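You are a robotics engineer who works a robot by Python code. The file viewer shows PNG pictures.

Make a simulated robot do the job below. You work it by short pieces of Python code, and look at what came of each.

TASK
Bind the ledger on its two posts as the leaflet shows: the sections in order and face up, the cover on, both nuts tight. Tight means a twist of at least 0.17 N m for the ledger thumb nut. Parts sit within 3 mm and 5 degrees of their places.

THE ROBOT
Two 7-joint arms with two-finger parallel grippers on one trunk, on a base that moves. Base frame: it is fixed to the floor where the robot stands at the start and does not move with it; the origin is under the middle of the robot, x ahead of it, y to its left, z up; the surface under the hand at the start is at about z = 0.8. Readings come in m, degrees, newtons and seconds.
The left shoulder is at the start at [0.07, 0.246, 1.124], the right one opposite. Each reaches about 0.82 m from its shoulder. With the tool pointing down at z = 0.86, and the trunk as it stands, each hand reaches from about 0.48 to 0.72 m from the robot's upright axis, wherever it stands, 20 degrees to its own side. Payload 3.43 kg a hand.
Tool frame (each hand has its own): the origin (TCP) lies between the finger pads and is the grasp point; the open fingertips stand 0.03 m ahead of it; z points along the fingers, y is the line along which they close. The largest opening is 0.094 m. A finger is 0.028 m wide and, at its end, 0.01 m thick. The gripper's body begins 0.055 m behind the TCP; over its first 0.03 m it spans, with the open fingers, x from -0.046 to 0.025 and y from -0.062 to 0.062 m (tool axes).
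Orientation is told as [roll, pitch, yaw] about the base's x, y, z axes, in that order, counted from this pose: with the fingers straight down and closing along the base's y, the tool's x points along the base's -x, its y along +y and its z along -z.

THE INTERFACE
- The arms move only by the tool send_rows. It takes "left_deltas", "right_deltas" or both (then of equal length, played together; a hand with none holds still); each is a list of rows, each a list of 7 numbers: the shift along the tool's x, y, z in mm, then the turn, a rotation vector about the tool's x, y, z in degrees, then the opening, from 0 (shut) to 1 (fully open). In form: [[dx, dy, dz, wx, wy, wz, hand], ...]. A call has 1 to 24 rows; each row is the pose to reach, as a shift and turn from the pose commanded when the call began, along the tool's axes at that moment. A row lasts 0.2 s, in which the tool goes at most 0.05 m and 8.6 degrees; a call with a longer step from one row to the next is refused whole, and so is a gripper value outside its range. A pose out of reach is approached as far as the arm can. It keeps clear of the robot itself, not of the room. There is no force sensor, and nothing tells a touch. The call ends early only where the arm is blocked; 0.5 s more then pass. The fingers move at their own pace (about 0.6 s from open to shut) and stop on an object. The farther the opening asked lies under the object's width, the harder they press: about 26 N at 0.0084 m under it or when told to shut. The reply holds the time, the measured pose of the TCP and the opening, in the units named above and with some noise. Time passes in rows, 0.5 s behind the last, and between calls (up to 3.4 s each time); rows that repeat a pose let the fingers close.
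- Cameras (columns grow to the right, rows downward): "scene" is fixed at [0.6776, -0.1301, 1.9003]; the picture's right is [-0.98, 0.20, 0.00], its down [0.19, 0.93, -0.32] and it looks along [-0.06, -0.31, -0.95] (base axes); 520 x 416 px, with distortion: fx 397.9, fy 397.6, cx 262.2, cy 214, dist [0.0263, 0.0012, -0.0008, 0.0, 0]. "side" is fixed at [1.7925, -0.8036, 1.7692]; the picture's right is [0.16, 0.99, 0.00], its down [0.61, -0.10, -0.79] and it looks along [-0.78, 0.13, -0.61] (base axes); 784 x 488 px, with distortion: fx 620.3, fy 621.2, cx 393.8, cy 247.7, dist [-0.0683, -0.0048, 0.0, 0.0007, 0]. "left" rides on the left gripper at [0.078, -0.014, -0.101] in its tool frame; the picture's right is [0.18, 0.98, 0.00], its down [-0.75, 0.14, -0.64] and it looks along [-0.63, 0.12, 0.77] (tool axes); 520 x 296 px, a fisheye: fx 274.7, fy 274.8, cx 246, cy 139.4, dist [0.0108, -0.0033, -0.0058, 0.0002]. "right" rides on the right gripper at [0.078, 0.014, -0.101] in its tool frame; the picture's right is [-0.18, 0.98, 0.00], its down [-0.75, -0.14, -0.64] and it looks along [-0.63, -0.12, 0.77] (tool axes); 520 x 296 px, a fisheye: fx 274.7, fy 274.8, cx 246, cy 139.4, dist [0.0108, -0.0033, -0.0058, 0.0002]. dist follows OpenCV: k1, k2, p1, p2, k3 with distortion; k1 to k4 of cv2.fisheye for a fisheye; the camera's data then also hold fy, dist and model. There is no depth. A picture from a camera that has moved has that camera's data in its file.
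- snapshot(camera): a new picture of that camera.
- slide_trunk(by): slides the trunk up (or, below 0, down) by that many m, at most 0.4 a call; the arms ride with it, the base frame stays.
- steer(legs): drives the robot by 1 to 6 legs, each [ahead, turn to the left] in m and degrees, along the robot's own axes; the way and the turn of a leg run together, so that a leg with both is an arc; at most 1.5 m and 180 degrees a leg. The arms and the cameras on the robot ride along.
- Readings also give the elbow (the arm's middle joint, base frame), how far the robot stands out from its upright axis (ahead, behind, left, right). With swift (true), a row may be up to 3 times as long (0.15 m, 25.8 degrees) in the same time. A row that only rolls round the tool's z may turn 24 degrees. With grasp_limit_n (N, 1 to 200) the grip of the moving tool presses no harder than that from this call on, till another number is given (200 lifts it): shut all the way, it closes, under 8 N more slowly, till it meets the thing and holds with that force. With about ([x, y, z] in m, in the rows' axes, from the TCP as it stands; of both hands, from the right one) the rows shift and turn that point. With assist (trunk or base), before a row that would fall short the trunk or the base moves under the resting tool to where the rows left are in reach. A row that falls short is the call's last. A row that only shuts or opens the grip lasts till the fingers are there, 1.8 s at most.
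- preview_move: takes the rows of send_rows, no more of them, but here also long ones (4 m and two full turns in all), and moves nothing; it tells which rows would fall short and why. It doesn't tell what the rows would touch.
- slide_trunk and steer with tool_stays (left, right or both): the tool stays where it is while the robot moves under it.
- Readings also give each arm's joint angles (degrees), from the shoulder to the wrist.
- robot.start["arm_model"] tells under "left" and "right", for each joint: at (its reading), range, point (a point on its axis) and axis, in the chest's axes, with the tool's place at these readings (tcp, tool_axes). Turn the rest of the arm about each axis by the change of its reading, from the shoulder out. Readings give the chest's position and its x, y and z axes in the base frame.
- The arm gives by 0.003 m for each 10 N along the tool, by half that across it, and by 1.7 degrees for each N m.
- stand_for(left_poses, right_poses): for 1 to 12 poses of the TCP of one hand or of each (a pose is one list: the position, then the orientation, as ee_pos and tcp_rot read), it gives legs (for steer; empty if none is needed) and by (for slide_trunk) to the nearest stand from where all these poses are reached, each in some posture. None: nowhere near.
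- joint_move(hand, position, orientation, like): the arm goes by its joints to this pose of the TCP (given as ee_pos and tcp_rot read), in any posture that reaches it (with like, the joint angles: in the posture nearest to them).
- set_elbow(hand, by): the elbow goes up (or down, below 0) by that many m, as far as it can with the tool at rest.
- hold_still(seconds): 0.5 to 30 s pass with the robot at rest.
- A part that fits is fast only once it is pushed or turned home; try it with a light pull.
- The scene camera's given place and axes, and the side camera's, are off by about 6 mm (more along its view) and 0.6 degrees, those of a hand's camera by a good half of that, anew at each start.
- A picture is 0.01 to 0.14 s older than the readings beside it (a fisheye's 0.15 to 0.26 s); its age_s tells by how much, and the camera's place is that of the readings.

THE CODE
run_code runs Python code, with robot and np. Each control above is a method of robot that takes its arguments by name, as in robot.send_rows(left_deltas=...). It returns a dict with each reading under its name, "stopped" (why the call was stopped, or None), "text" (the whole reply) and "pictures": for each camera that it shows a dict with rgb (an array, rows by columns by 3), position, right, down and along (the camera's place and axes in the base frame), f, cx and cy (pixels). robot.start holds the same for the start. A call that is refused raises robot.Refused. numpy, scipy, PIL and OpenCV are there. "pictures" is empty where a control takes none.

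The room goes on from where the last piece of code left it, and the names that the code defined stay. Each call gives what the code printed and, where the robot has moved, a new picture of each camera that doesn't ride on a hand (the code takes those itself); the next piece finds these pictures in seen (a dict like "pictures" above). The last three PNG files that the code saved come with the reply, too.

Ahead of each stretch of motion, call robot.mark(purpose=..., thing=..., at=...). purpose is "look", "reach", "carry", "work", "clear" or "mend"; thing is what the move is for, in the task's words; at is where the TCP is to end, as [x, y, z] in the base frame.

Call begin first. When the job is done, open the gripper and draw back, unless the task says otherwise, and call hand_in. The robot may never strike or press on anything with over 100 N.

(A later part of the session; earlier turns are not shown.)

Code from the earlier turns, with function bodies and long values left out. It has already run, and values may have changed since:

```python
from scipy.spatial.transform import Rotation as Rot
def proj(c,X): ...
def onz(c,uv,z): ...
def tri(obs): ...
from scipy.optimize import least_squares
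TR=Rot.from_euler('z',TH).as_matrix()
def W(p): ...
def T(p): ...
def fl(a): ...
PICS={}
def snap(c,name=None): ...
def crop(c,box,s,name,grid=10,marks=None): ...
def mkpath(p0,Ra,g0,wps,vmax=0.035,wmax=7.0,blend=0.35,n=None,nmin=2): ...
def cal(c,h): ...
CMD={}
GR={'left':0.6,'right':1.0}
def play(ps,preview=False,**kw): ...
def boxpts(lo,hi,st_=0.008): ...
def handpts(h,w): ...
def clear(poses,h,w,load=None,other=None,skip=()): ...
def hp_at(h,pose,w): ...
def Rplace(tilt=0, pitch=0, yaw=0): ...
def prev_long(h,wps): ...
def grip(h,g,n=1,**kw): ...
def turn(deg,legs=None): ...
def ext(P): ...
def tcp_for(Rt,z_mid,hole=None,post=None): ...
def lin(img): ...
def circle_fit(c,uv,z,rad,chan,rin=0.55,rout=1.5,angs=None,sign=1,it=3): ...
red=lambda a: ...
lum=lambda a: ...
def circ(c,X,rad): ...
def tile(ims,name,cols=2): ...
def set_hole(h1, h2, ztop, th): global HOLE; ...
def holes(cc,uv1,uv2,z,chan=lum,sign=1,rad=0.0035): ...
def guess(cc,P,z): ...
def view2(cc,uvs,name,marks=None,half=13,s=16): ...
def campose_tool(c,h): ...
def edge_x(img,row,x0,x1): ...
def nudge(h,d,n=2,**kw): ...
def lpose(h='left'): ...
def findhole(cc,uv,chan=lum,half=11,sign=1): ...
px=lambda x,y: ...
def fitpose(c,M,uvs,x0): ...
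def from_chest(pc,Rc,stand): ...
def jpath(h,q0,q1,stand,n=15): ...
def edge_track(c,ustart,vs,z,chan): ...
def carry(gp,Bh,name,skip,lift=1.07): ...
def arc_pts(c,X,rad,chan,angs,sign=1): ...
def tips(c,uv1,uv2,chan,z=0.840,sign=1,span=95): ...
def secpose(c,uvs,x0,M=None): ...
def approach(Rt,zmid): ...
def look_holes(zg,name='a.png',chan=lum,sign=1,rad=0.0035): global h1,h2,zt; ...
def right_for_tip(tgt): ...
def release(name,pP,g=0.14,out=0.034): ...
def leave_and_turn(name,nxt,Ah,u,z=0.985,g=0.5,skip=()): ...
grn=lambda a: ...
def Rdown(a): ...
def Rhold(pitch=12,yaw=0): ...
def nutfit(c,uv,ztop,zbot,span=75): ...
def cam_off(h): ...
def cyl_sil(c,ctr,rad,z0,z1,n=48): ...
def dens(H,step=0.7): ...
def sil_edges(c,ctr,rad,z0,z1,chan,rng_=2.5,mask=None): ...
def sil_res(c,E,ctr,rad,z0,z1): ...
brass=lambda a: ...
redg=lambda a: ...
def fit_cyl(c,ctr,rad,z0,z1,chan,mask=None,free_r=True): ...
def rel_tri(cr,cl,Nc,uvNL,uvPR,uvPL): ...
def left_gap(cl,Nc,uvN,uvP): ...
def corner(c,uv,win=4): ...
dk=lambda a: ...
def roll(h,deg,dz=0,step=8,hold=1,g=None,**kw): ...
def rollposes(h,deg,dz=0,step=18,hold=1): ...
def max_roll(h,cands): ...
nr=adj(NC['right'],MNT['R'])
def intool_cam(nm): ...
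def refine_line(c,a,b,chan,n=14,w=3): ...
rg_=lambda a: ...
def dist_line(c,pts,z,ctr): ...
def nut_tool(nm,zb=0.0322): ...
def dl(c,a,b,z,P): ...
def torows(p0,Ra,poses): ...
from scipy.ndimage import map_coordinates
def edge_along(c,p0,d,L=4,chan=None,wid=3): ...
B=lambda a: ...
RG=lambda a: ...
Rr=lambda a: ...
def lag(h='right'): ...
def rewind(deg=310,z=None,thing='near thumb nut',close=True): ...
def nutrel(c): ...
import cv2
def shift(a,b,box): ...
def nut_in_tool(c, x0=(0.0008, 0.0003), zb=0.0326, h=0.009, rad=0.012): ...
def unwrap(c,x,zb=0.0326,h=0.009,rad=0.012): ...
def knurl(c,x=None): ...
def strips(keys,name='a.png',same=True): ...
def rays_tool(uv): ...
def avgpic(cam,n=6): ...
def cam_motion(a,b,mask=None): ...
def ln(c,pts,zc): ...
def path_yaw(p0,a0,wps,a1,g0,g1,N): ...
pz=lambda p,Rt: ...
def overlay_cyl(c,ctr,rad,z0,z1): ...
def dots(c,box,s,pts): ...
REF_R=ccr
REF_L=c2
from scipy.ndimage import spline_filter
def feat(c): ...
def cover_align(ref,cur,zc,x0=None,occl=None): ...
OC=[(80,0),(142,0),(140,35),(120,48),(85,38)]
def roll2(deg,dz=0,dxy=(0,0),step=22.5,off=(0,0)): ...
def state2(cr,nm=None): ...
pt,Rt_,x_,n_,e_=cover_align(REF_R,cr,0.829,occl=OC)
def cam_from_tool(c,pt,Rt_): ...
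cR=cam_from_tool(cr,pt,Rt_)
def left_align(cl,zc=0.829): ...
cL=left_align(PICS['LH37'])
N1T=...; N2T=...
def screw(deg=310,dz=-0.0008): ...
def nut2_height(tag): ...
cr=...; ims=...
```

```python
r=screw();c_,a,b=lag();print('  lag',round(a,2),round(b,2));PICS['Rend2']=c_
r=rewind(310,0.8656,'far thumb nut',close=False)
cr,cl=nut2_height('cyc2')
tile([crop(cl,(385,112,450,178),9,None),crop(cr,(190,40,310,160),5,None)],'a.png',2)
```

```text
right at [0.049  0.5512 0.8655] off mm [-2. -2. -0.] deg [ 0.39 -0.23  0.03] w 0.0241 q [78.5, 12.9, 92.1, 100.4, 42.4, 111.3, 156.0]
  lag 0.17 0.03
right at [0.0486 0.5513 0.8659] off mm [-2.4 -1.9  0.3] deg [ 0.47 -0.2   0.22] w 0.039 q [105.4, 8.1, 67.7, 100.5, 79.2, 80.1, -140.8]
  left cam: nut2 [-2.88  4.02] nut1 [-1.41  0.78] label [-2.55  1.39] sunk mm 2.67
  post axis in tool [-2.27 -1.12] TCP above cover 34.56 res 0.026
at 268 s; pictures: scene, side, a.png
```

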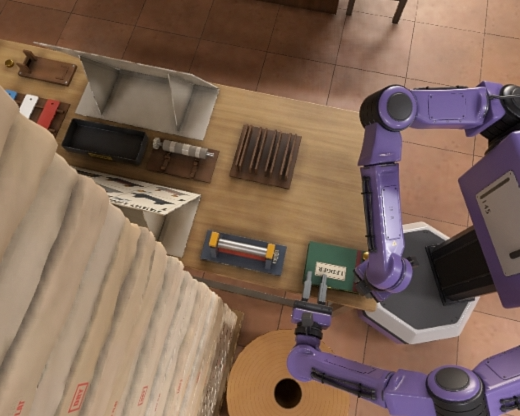

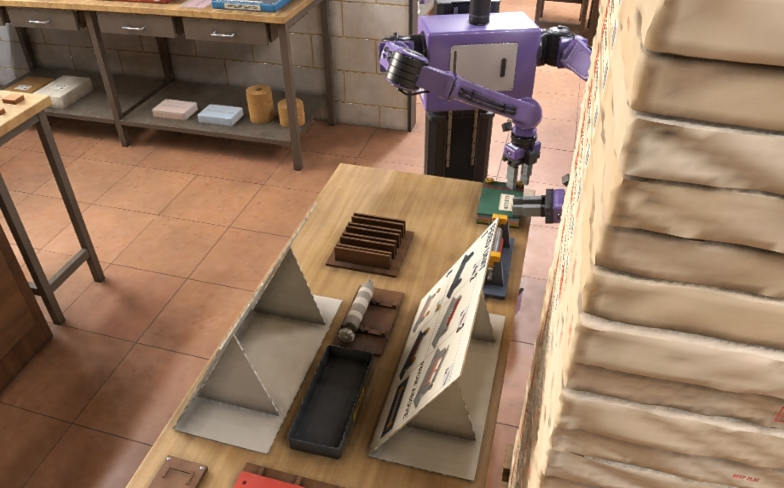

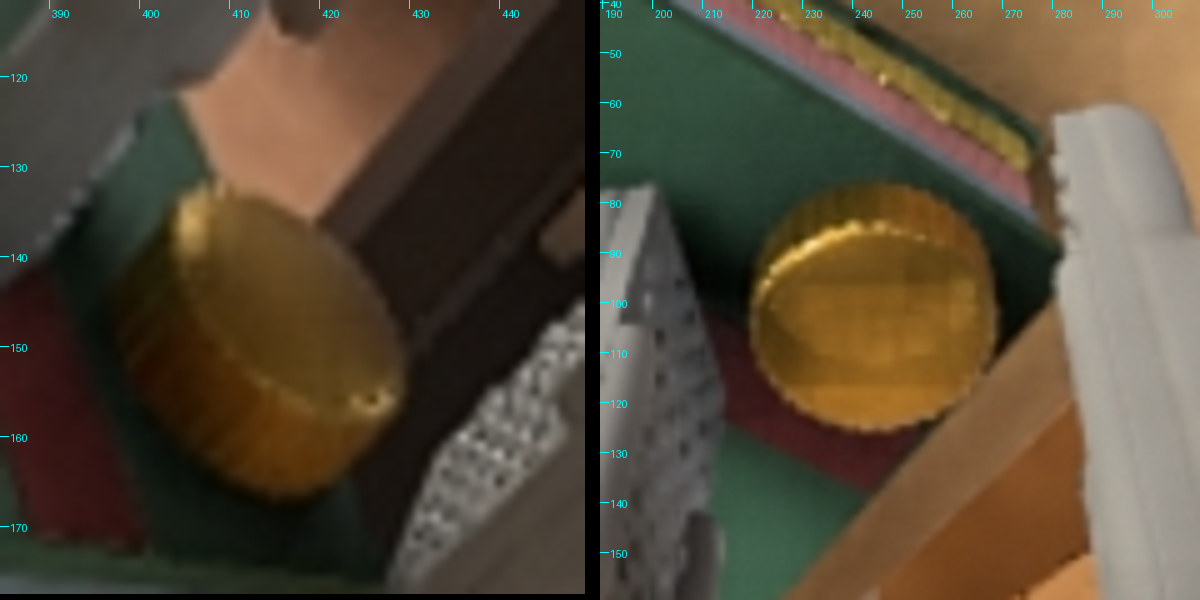

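```python
def screw_c(off,deg=304,dz=-0.0005):
    p,Rt=CMD['right'];p1=p+Rt@np.r_[off,0]/1000;old=CMD['right']
    CMD['right']=(p1,Rt);GR['right']=0;ps=[(p1,Rt,0.36),(p1,Rt,0)]+roll2(deg,dz=dz,step=23.9);CMD['right']=old
    t=robot.preview_move(right_deltas=torows(*CMD['right'],ps))['text'];assert 'every row' in t,t
    robot.mark(purpose="work",thing="far thumb nut (screw down and tighten)",at=fl(W(ps[-1][0])))
    return play({'right':ps})
r=screw_c((-1.6,-0.5))
c1=avgpic('right',3);print('lag',lag()[1:]);PICS['S4']=c1
r=play({'right':rollposes('right',6)})
c2=avgpic('right',3);print('lag',lag()[1:]);PICS['S5']=c2
strips(['S4','S5'],'b.png')
tile([crop(c1,(190,40,300,130),6,None),crop(c2,(190,40,300,130),6,None)],'a.png',2)
```

```text
right at [0.0504 0.5521 0.8644] off mm [-2.  -2.  -0.7] deg [ 0.21 -0.37  0.01] w 0.0234 q [80.1, 12.8, 90.1, 99.8, 44.8, 108.8, 151.2]
lag (np.float64(0.11504512862445294), np.float64(0.013526011422746832))
right at [0.0503 0.5522 0.8642] off mm [-2.2 -1.9 -0.9] deg [ 0.15 -0.42  0.28] w 0.0233 q [79.4, 12.7, 90.7, 99.7, 43.8, 109.7, 156.4]
lag (np.float64(0.23929582053541368), np.float64(0.28290841391144445))
corr0 0.96 best shift 0.0 deg (0.96)
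at 273 s; pictures: scene, side, b.png, a.png
```

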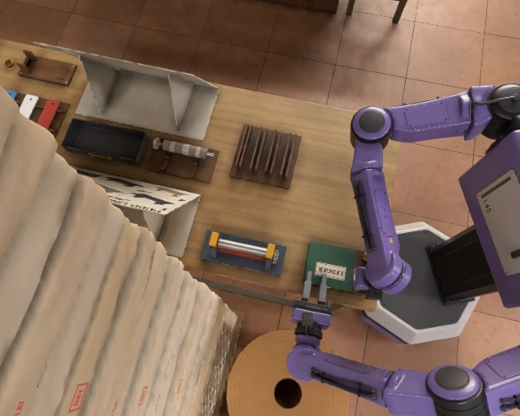

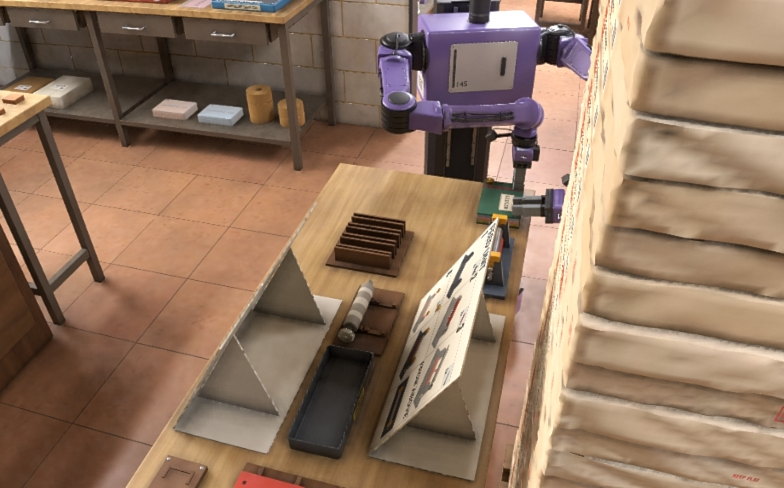

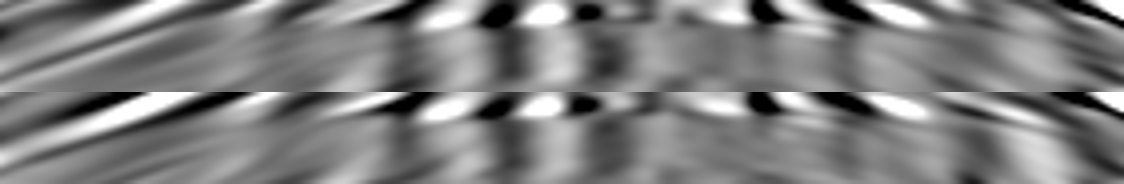

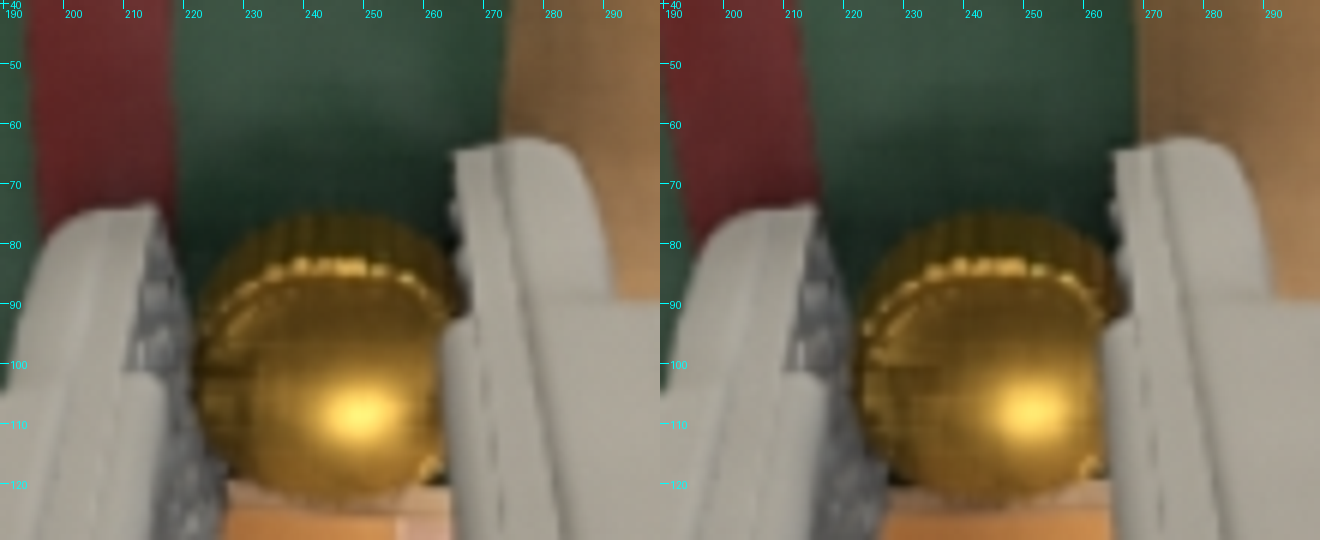

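```python
r=rewind(240,0.8656,'far thumb nut',close=False)
snap('right');cr=avgpic('right',2);cl=avgpic('left',2);PICS['Rcyc3']=cr;PICS['Lcyc3']=cl
xn=nut_in_tool(cr,zb=0.0324,h=0.0098);print(np.round(xn*1000,2),np.round(nut_in_tool(PICS['Rcyc2'],zb=0.0324,h=0.0098)*1000,2))
tile([crop(cl,(385,112,450,178),9,None),crop(cr,(190,40,310,160),5,None)],'a.png',2)
```

```text
right at [0.0511 0.5524 0.8651] off mm [-1.3 -1.6 -0.5] deg [ 0.26 -0.18 -0.01] w 0.0397 q [102.6, 9.3, 70.9, 100.1, 75.1, 84.5, -72.1]
[-0.02  0.24 12.52] [-0.63  2.97 11.08]
at 276 s; pictures: scene, side, a.png
```

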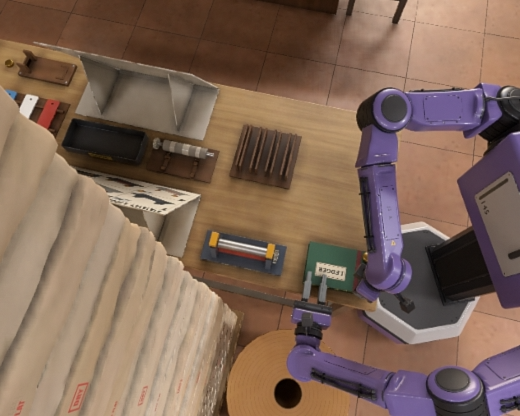

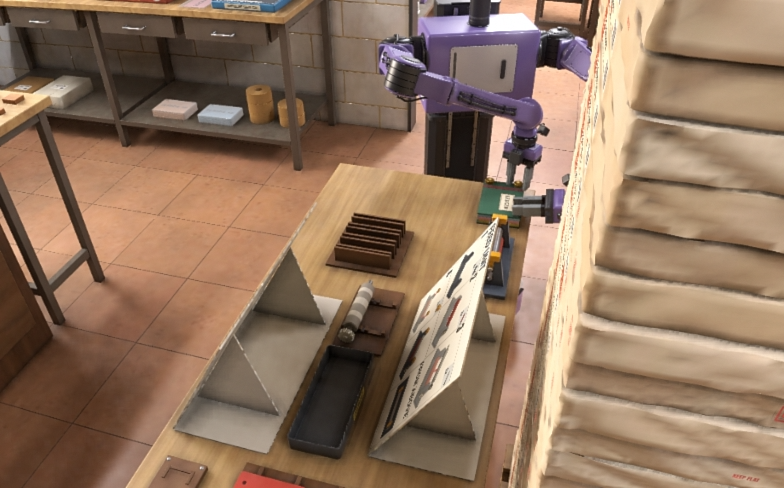

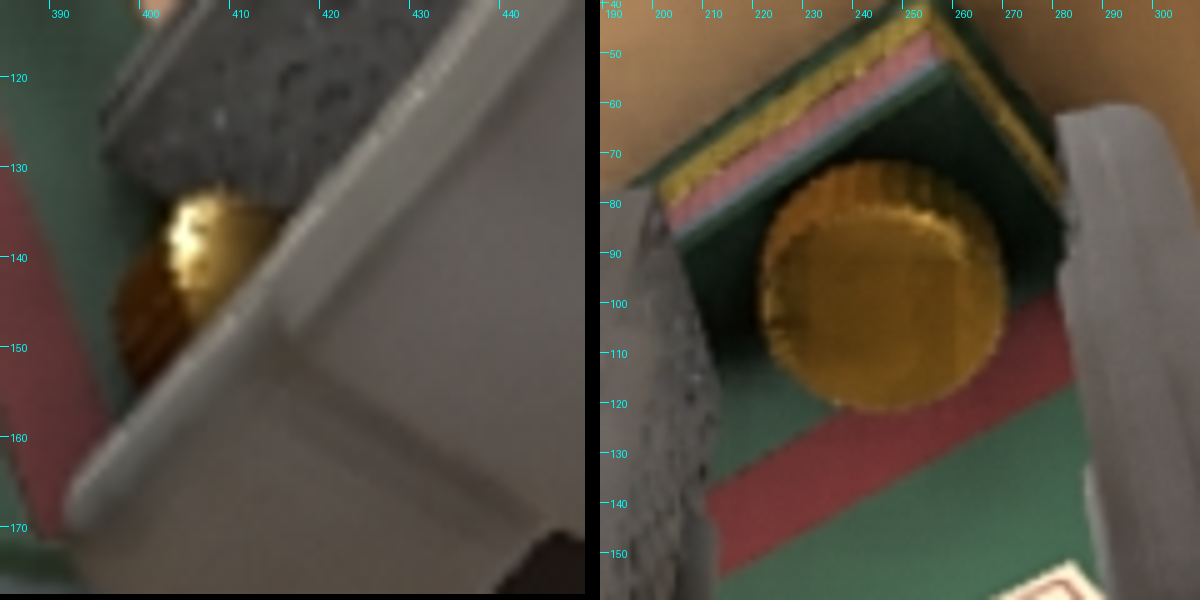

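```python
r=screw_c((0,0.2),deg=234,dz=-0.0004)
c1=avgpic('right',3);print('lag',lag()[1:]);PICS['S6']=c1
r=play({'right':rollposes('right',6)})
c2=avgpic('right',4);print('lag',lag()[1:]);PICS['S7']=c2
strips(['S6','S7'],'b.png')
cl=avgpic('left',2);print('label',shift(PICS['Lcyc3'],cl,(325,100,356,140)),'nut1',shift(PICS['Lcyc3'],cl,(366,64,396,95)))
tile([crop(c1,(190,40,300,130),6,None),crop(c2,(190,40,300,130),6,None)],'a.png',2)
```

```text
right at [0.0518 0.5536 0.8648] off mm [-0.7 -0.7 -0.4] deg [ 0.1  -0.18  0.46] w 0.0235 q [83.2, 12.6, 88.6, 99.7, 48.7, 107.1, 151.9]
lag (np.float64(0.5664793617720777), np.float64(0.4582361973595582))
right at [0.0515 0.5537 0.8647] off mm [-1.  -0.6 -0.5] deg [ 0.15 -0.28  0.84] w 0.024 q [82.5, 12.6, 89.2, 99.8, 47.7, 107.9, 157.2]
lag (np.float64(0.7448473886779259), np.float64(0.8354784709997848))
corr0 -0.51 best shift 6.0 deg (0.71)
label [-0.52  0.07] nut1 [ 0.22 -0.16]
at 281 s; pictures: scene, side, b.png, a.png
```

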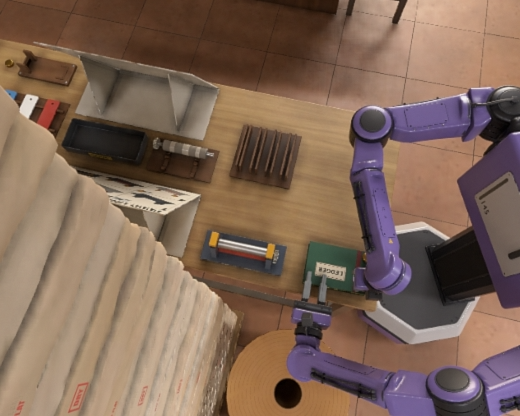

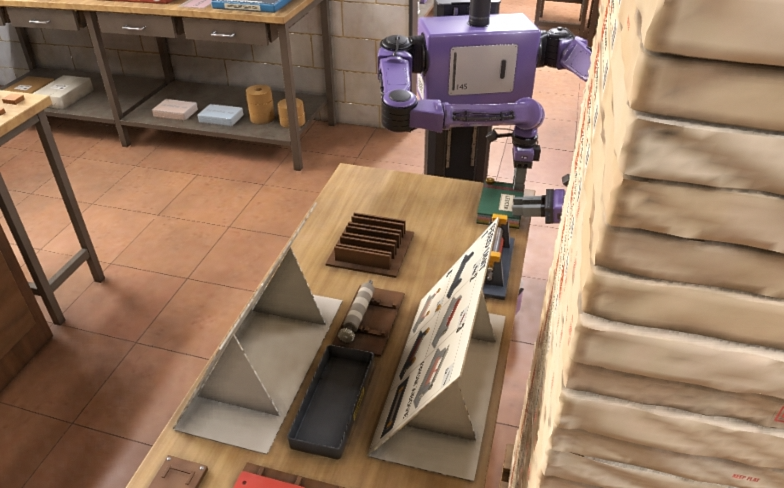

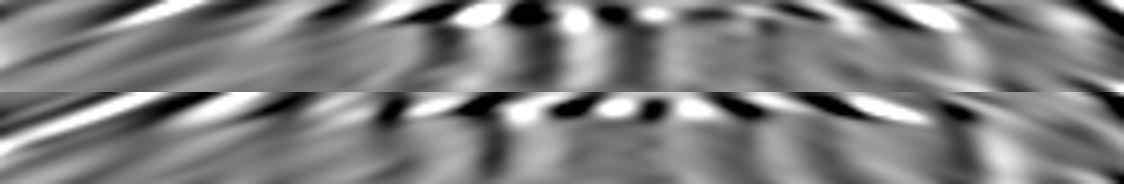

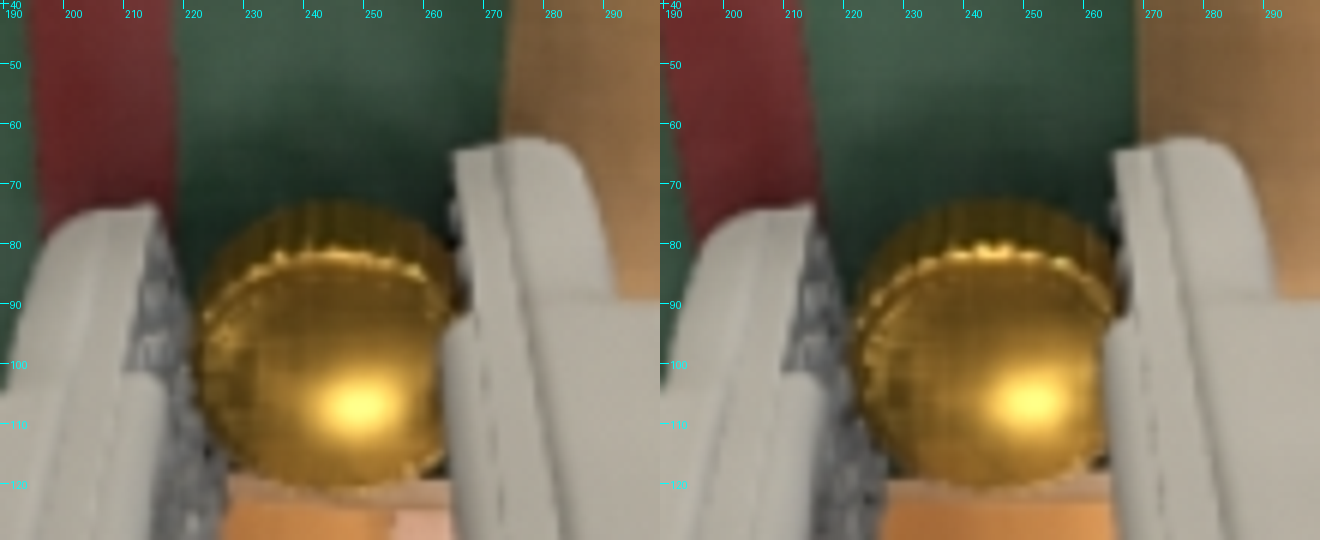

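```python
A0=PICS['S7']
robot.mark(purpose="clear",thing="far thumb nut",at=fl(W(CMD['right'][0])))
r=grip('right',0.55,1)
snap('right');A1=avgpic('right',4);print(lag()[1:]);PICS['A2']=A1
mk=np.zeros((296,520),bool);mk[5:90,20:170]=1;mk[5:150,350:515]=1;mk[150:285,465:515]=1
print('spring-back',cam_motion(A0,A1,mk))
p,Rt=CMD['right'];p1=np.r_[p[:2]+[0.0035,-0.080],0.8655]
ps=path_yaw(p,-82,[np.r_[p[:2],0.892],np.r_[p1[:2],0.892],np.r_[p1[:2],0.885]],-40,0.55,0.55,10)
ps+=[(np.r_[p1[:2],z],ps[-1][1],0.55) for z in(0.882,0.876,0.870,0.8655,0.8655)]
print(np.round([q[0] for q in ps],3))
t=play({'right':ps},preview=True)
```

```text
right at [0.0511 0.554  0.8651] off mm [-1.4 -0.3 -0.1] deg [ 0.16 -0.28  0.28] w 0.052 q [82.5, 12.5, 89.3, 99.8, 47.6, 107.9, 157.7]
(np.float64(0.45232546562800136), np.float64(0.27691621304702463))
spring-back (array([ 0.019, -0.016,  0.911,  0.137,  0.254,  0.077]), 8685, 0.0112)
[[0.053 0.554 0.87 ]
 [0.053 0.553 0.881]
 [0.053 0.545 0.886]
 [0.053 0.536 0.891]
 [0.054 0.524 0.892]
 [0.054 0.511 0.892]
 [0.055 0.498 0.892]
 [0.056 0.485 0.891]
 [0.056 0.475 0.889]
 [0.056 0.474 0.885]
 [0.056 0.474 0.882]
 [0.056 0.474 0.876]
 [0.056 0.474 0.87 ]
 [0.056 0.474 0.866]
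 [0.056 0.474 0.866]]
15 rows: every row is in reach
at 281 s; pictures: scene, side
```

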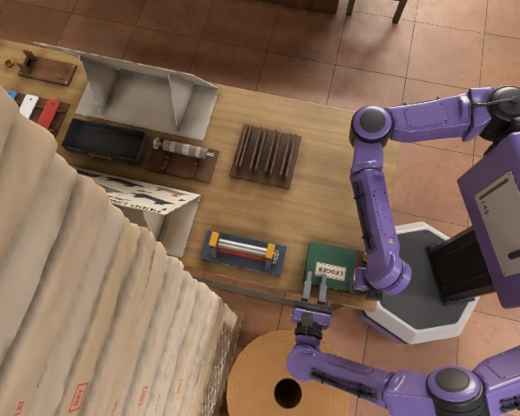

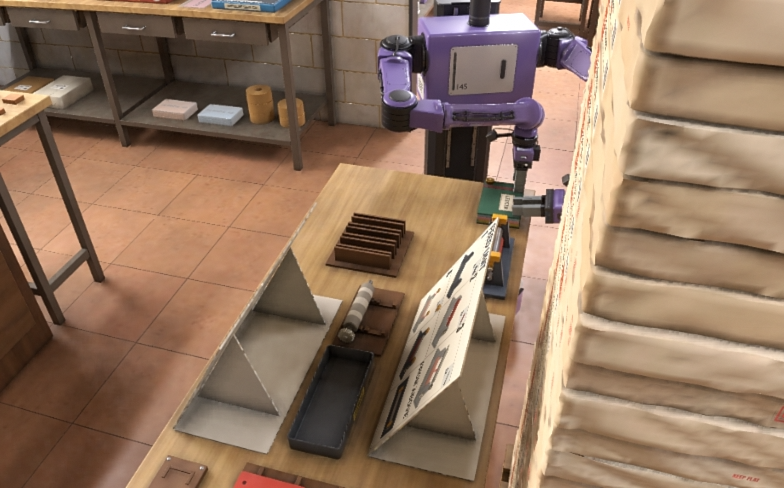

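```python
robot.mark(purpose="reach",thing="near thumb nut (final snug)",at=fl(W(p1)))
r=play({'right':ps})
snap('right');cr=avgpic('right',2);cl=avgpic('left',3);PICS['Rre1']=cr;PICS['Lre1']=cl
xn=nut_in_tool(cr,zb=0.0324,h=0.0098);print(np.round(xn*1000,2))
tile([crop(cl,(350,50,445,178),7,None),crop(cr,(180,40,320,160),6,None)],'a.png',2)
```

```text
right at [0.0544 0.4733 0.8645] off mm [-1.6 -0.9 -1. ] deg [ 0.26 -0.2   0.14] w 0.052 q [87.4, 27.8, 84.0, 116.9, 52.7, 101.9, 120.8]
[ 0.19 -0.2  11.88]
at 285 s; pictures: scene, side, a.png
```

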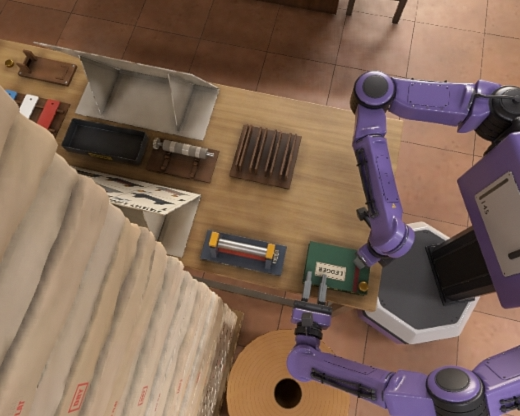

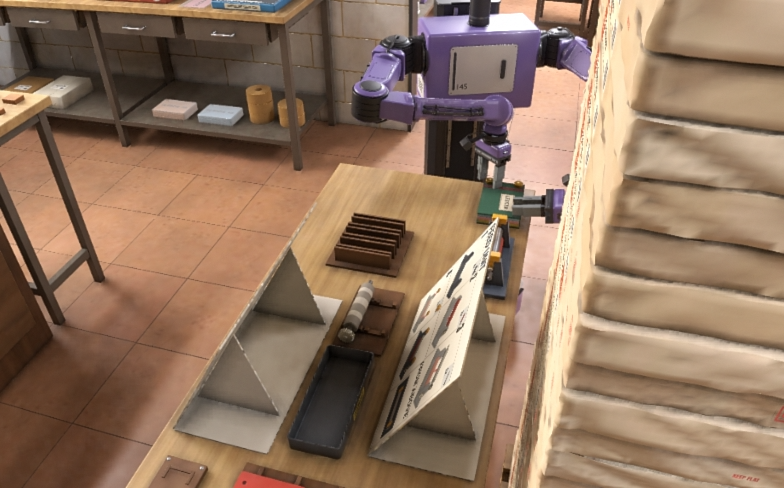

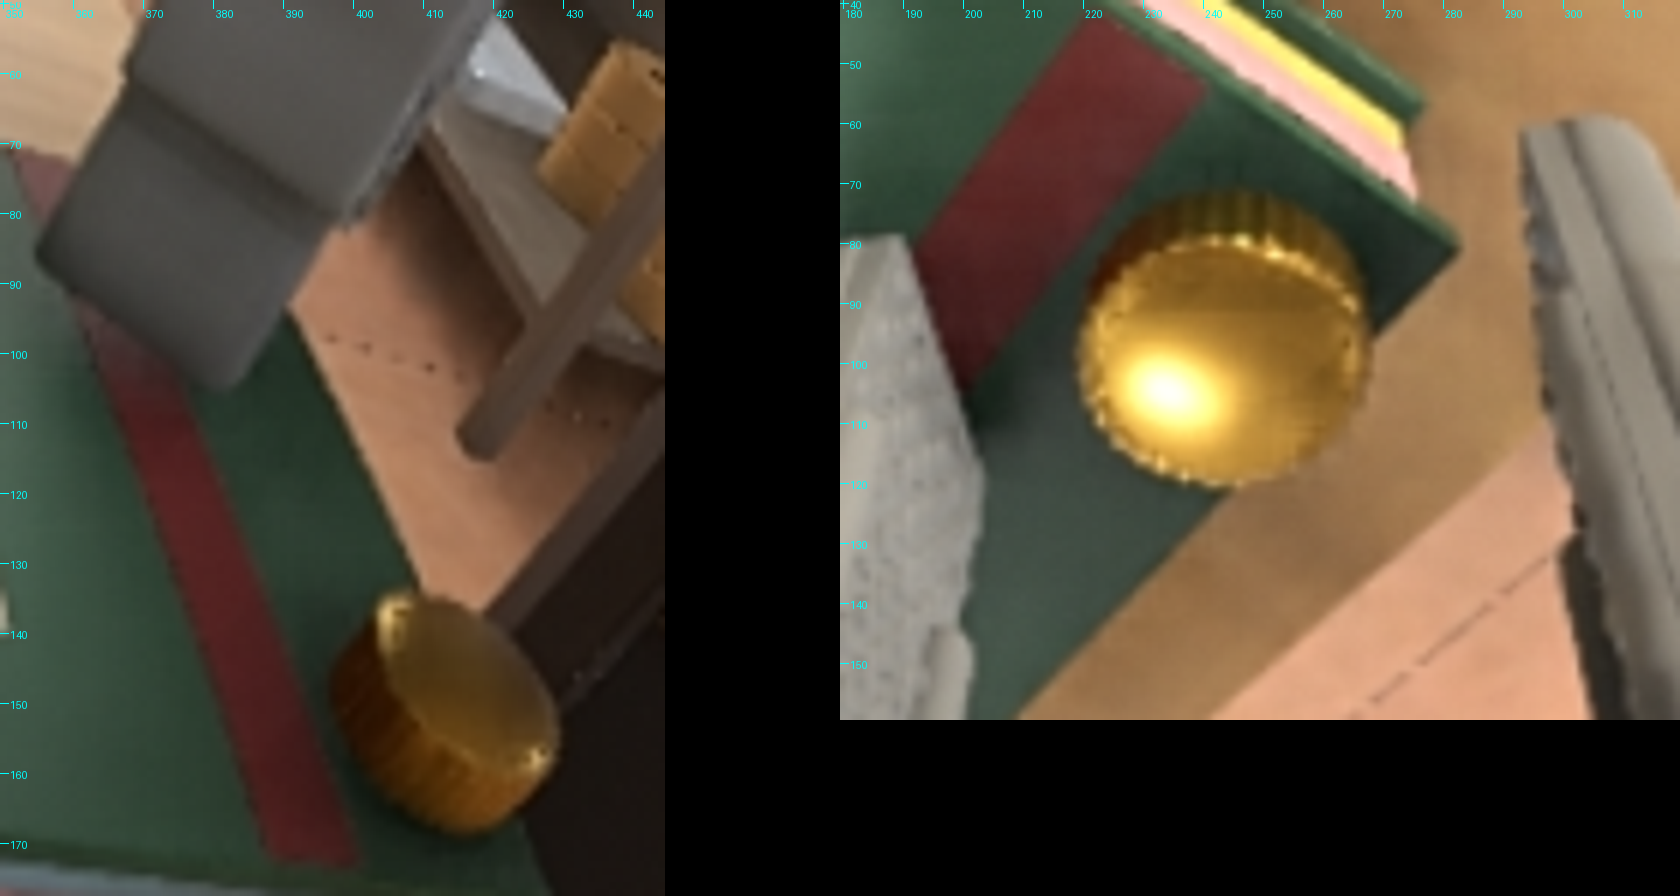

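```python
p,Rt=CMD['right'];p1=p+Rt@np.array([0.0004,-0.0005,0.0006]);old=CMD['right']
CMD['right']=(p1,Rt);GR['right']=0;ps=[(p1,Rt,0.36),(p1,Rt,0)]+roll2(36,step=18);CMD['right']=old
t=play({'right':ps},preview=True)
if 'every row' in t:
    robot.mark(purpose="work",thing="near thumb nut (final snug)",at=fl(W(p1)))
    r=play({'right':ps})
    c1=avgpic('right',3);print('lag',lag()[1:]);PICS['S8']=c1
    r=play({'right':rollposes('right',6)})
    c2=avgpic('right',4);print('lag',lag()[1:]);PICS['S9']=c2
    strips(['S8','S9'],'b.png')
    tile([crop(c1,(190,40,300,130),6,None),crop(c2,(190,40,300,130),6,None)],'a.png',2)
```

```text
6 rows: every row is in reach
right at [0.0546 0.4734 0.8646] off mm [-2.  -1.  -0.3] deg [-0.03 -0.11  0.28] w 0.0237 q [82.9, 28.0, 88.1, 116.6, 48.0, 106.9, 153.6]
lag (np.float64(0.16003198405081254), np.float64(0.2813573108086944))
right at [0.0548 0.4734 0.8645] off mm [-1.8 -1.  -0.4] deg [-0.07 -0.11  0.96] w 0.0236 q [82.2, 28.0, 88.7, 116.5, 47.2, 107.7, 158.5]
lag (np.float64(0.6506706794933849), np.float64(0.9583485008571578))
corr0 -0.82 best shift 5.5 deg (0.83)
at 290 s; pictures: scene, side, b.png, a.png
```

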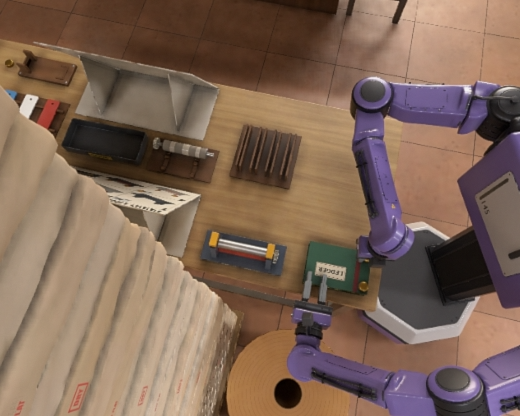

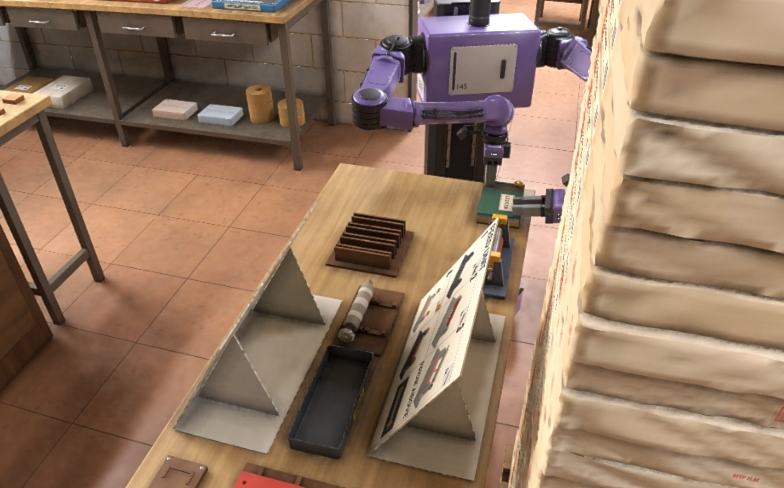

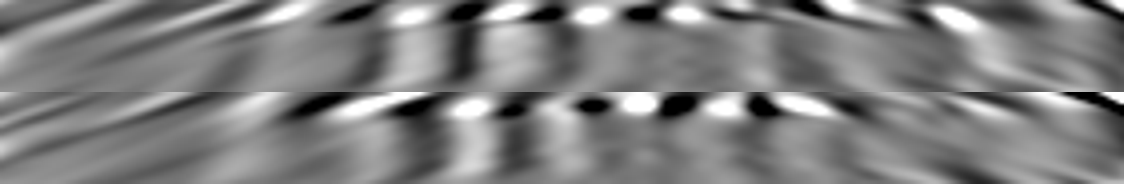

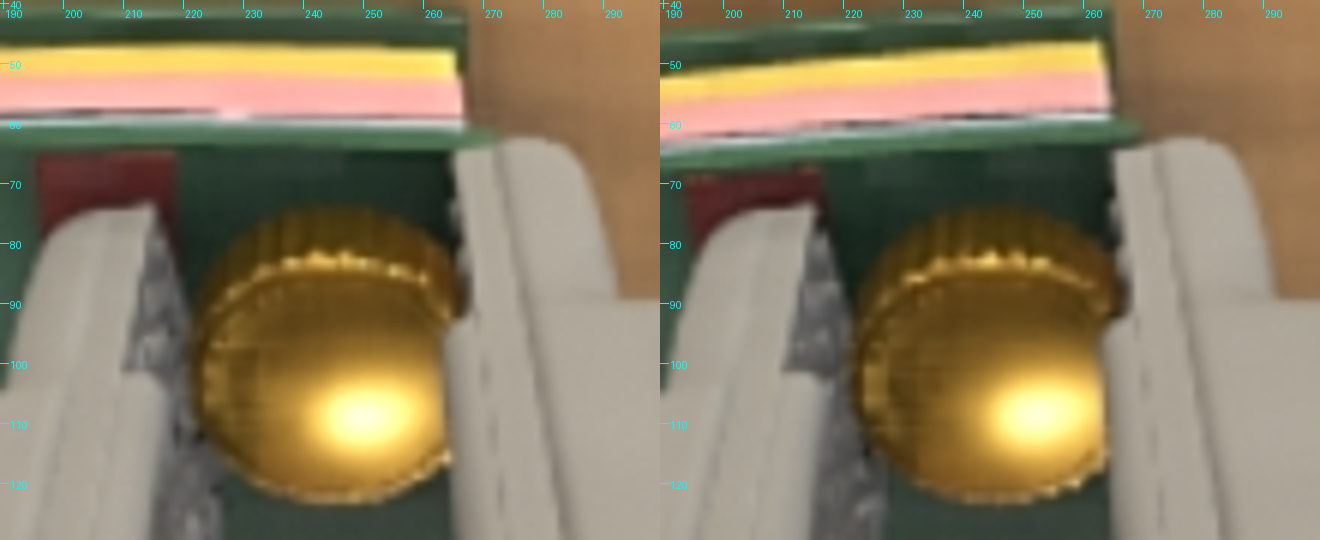

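```python
p,Rt=CMD['right'];pl,Rl=CMD['left']
pr_=np.array([0.06,0.42,0.965]);pl_=pl+np.array([0,0.05,0.07])
rp=mkpath(p,Rt,0.5,[(p+[0,0,0.04],Rt,0.7),(pr_,Rdown(-70),1.0)],n=8)
lp=mkpath(pl,Rl,0.3,[(pl+[0,0,0.025],Rl,0.3),(pl_,Rl,1.0)],n=8)
ps={'right':[(p,Rt,0.5)]+rp+[rp[-1]],'left':[(pl,Rl,0.3)]+lp+[lp[-1]]}
print(clear(lp,'left',0.094,skip=('table','ledger')),clear(rp,'right',0.094,skip=('table','ledger')))
t=play(ps,preview=True)
if 'short' not in t:
    robot.mark(purpose="clear",thing="bound ledger",at=fl(W(pr_)))
    r=play(ps)
    snap('right');cr=avgpic('right',4);cl=avgpic('left',4);cs=avgpic('scene',4);PICS.update(F_r=cr,F_l=cl,F_s=cs)
    crop(cr,(0,0,400,200),4,'a.png',20);crop(cl,(140,0,440,200),5,'b.png',20)
    crop(cs,(285,225,395,315),10,'c.png',10)
```

```text
{'roller': (0.033, 0), 'roll': (0.109, 0)} {}
10 rows: every row is in reach
right at [0.0579 0.4176 0.963 ] off mm [-2.1 -2.4 -2. ] deg [ 0.28  0.11 -0.03] w 0.0923 q [93.7, 39.5, 95.7, 126.6, 58.5, 115.9, 142.1]
left at [0.174  0.6316 0.9218] off mm [-0.7  1.9  2.9] deg [-0.25 -0.12  0.3 ] w 0.094 q [102.3, 21.0, 33.7, 63.0, 64.7, -100.3, 84.7]
at 292 s; pictures: scene, side, a.png, b.png, c.png
```

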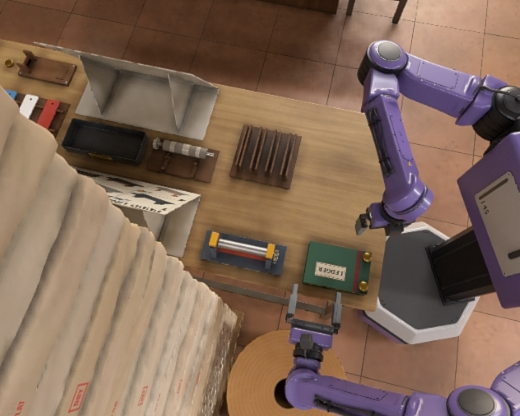

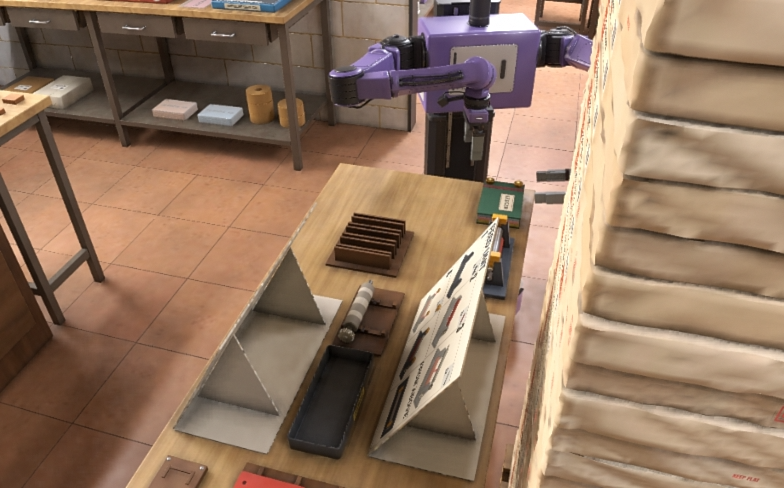

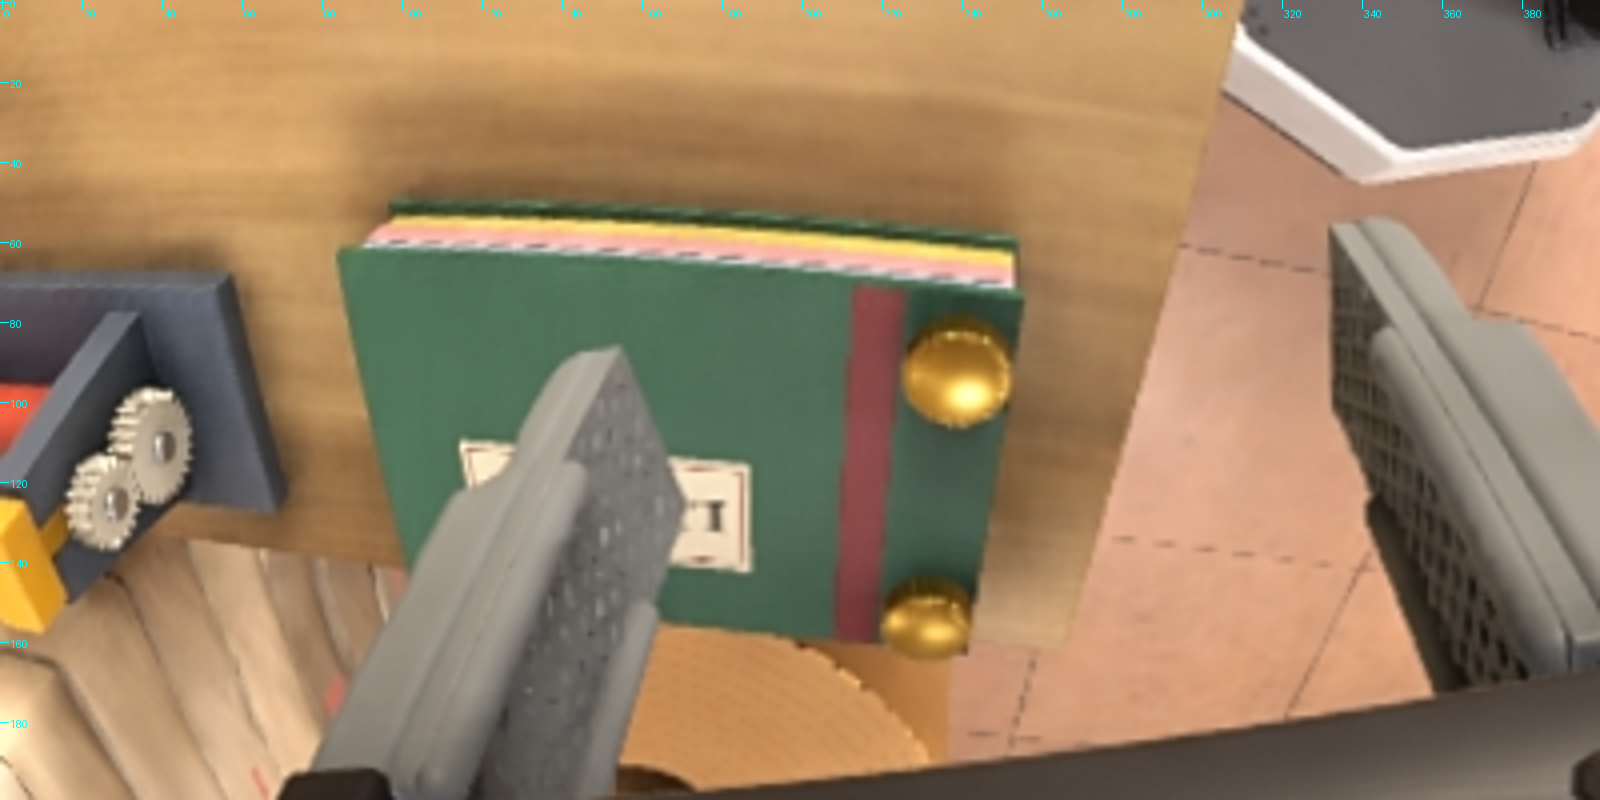

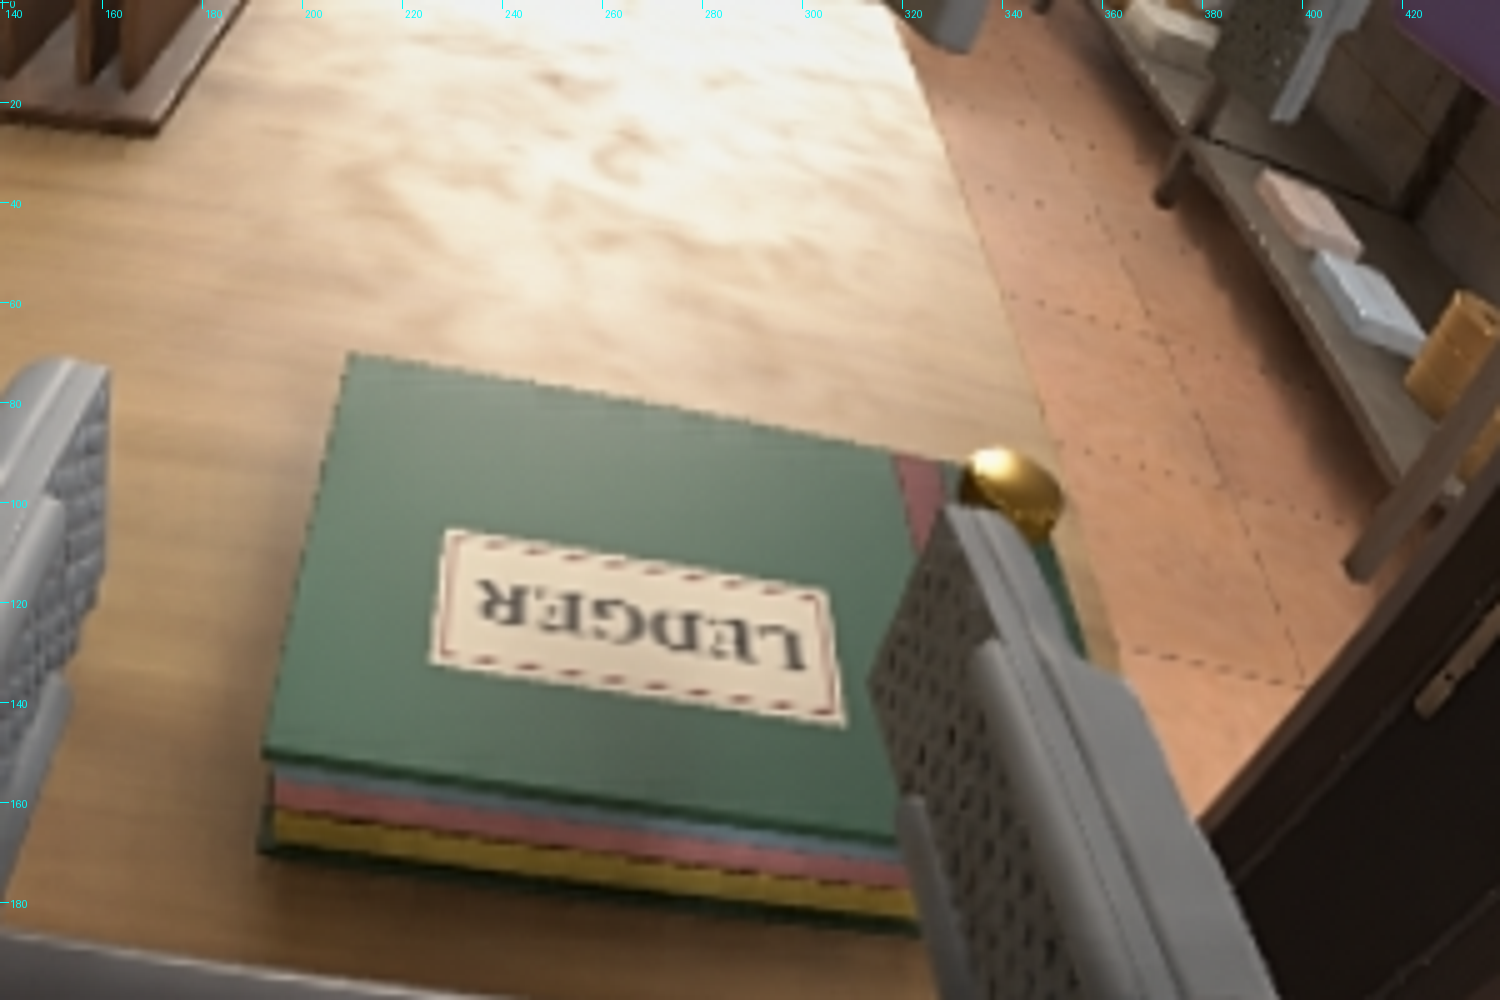

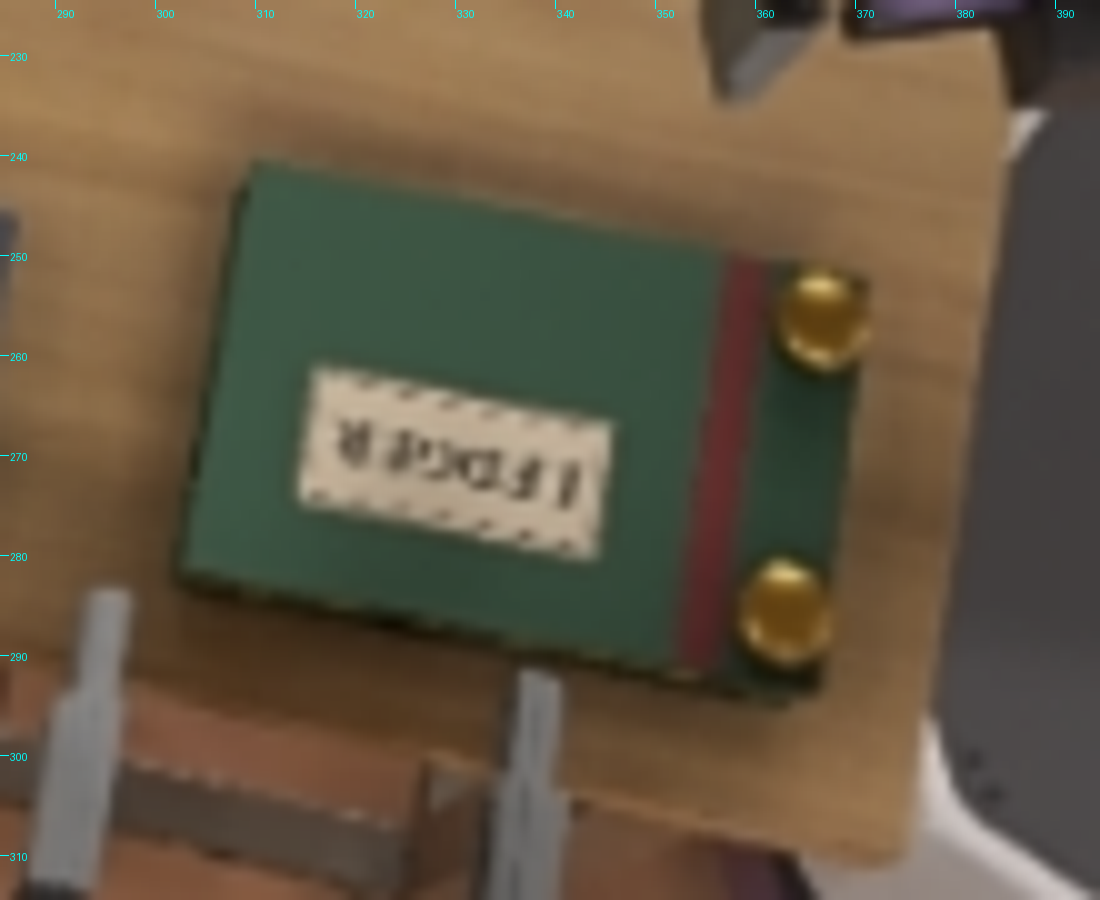

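```python
c=cal(cr,'right')
for nm,z,a,b in(('cover',0.8292,(84.3,63.5),(255.0,73.8)),('board bottom',0.7995,(97.3,49.0),(253.8,58.5))):
    A_=T(onz(c,a,z));B_=T(onz(c,b,z));print(nm,np.round(A_,4),np.round(B_,4),'len',round(np.linalg.norm(A_-B_),4),'yaw',round(np.degrees(np.arctan2(*(A_-B_)[1::-1])),2))
s0p=robot.start['pictures']['scene']
tile([crop(s0p,(0,30,400,330),2,None,0),crop(cs,(0,30,400,330),2,None,0)],'a.png',2)
tile([crop(cr,(75,40,135,80),12,None),crop(cr,(215,50,275,110),12,None)],'b.png',2)
```

```text
cover [0.2123 0.4625 0.8292] [0.0411 0.4554 0.8292] len 0.1713 yaw 2.38
board bottom [0.2113 0.4595 0.7995] [0.0419 0.4531 0.7995] len 0.1696 yaw 2.16
at 292 s; pictures: a.png, b.png
```

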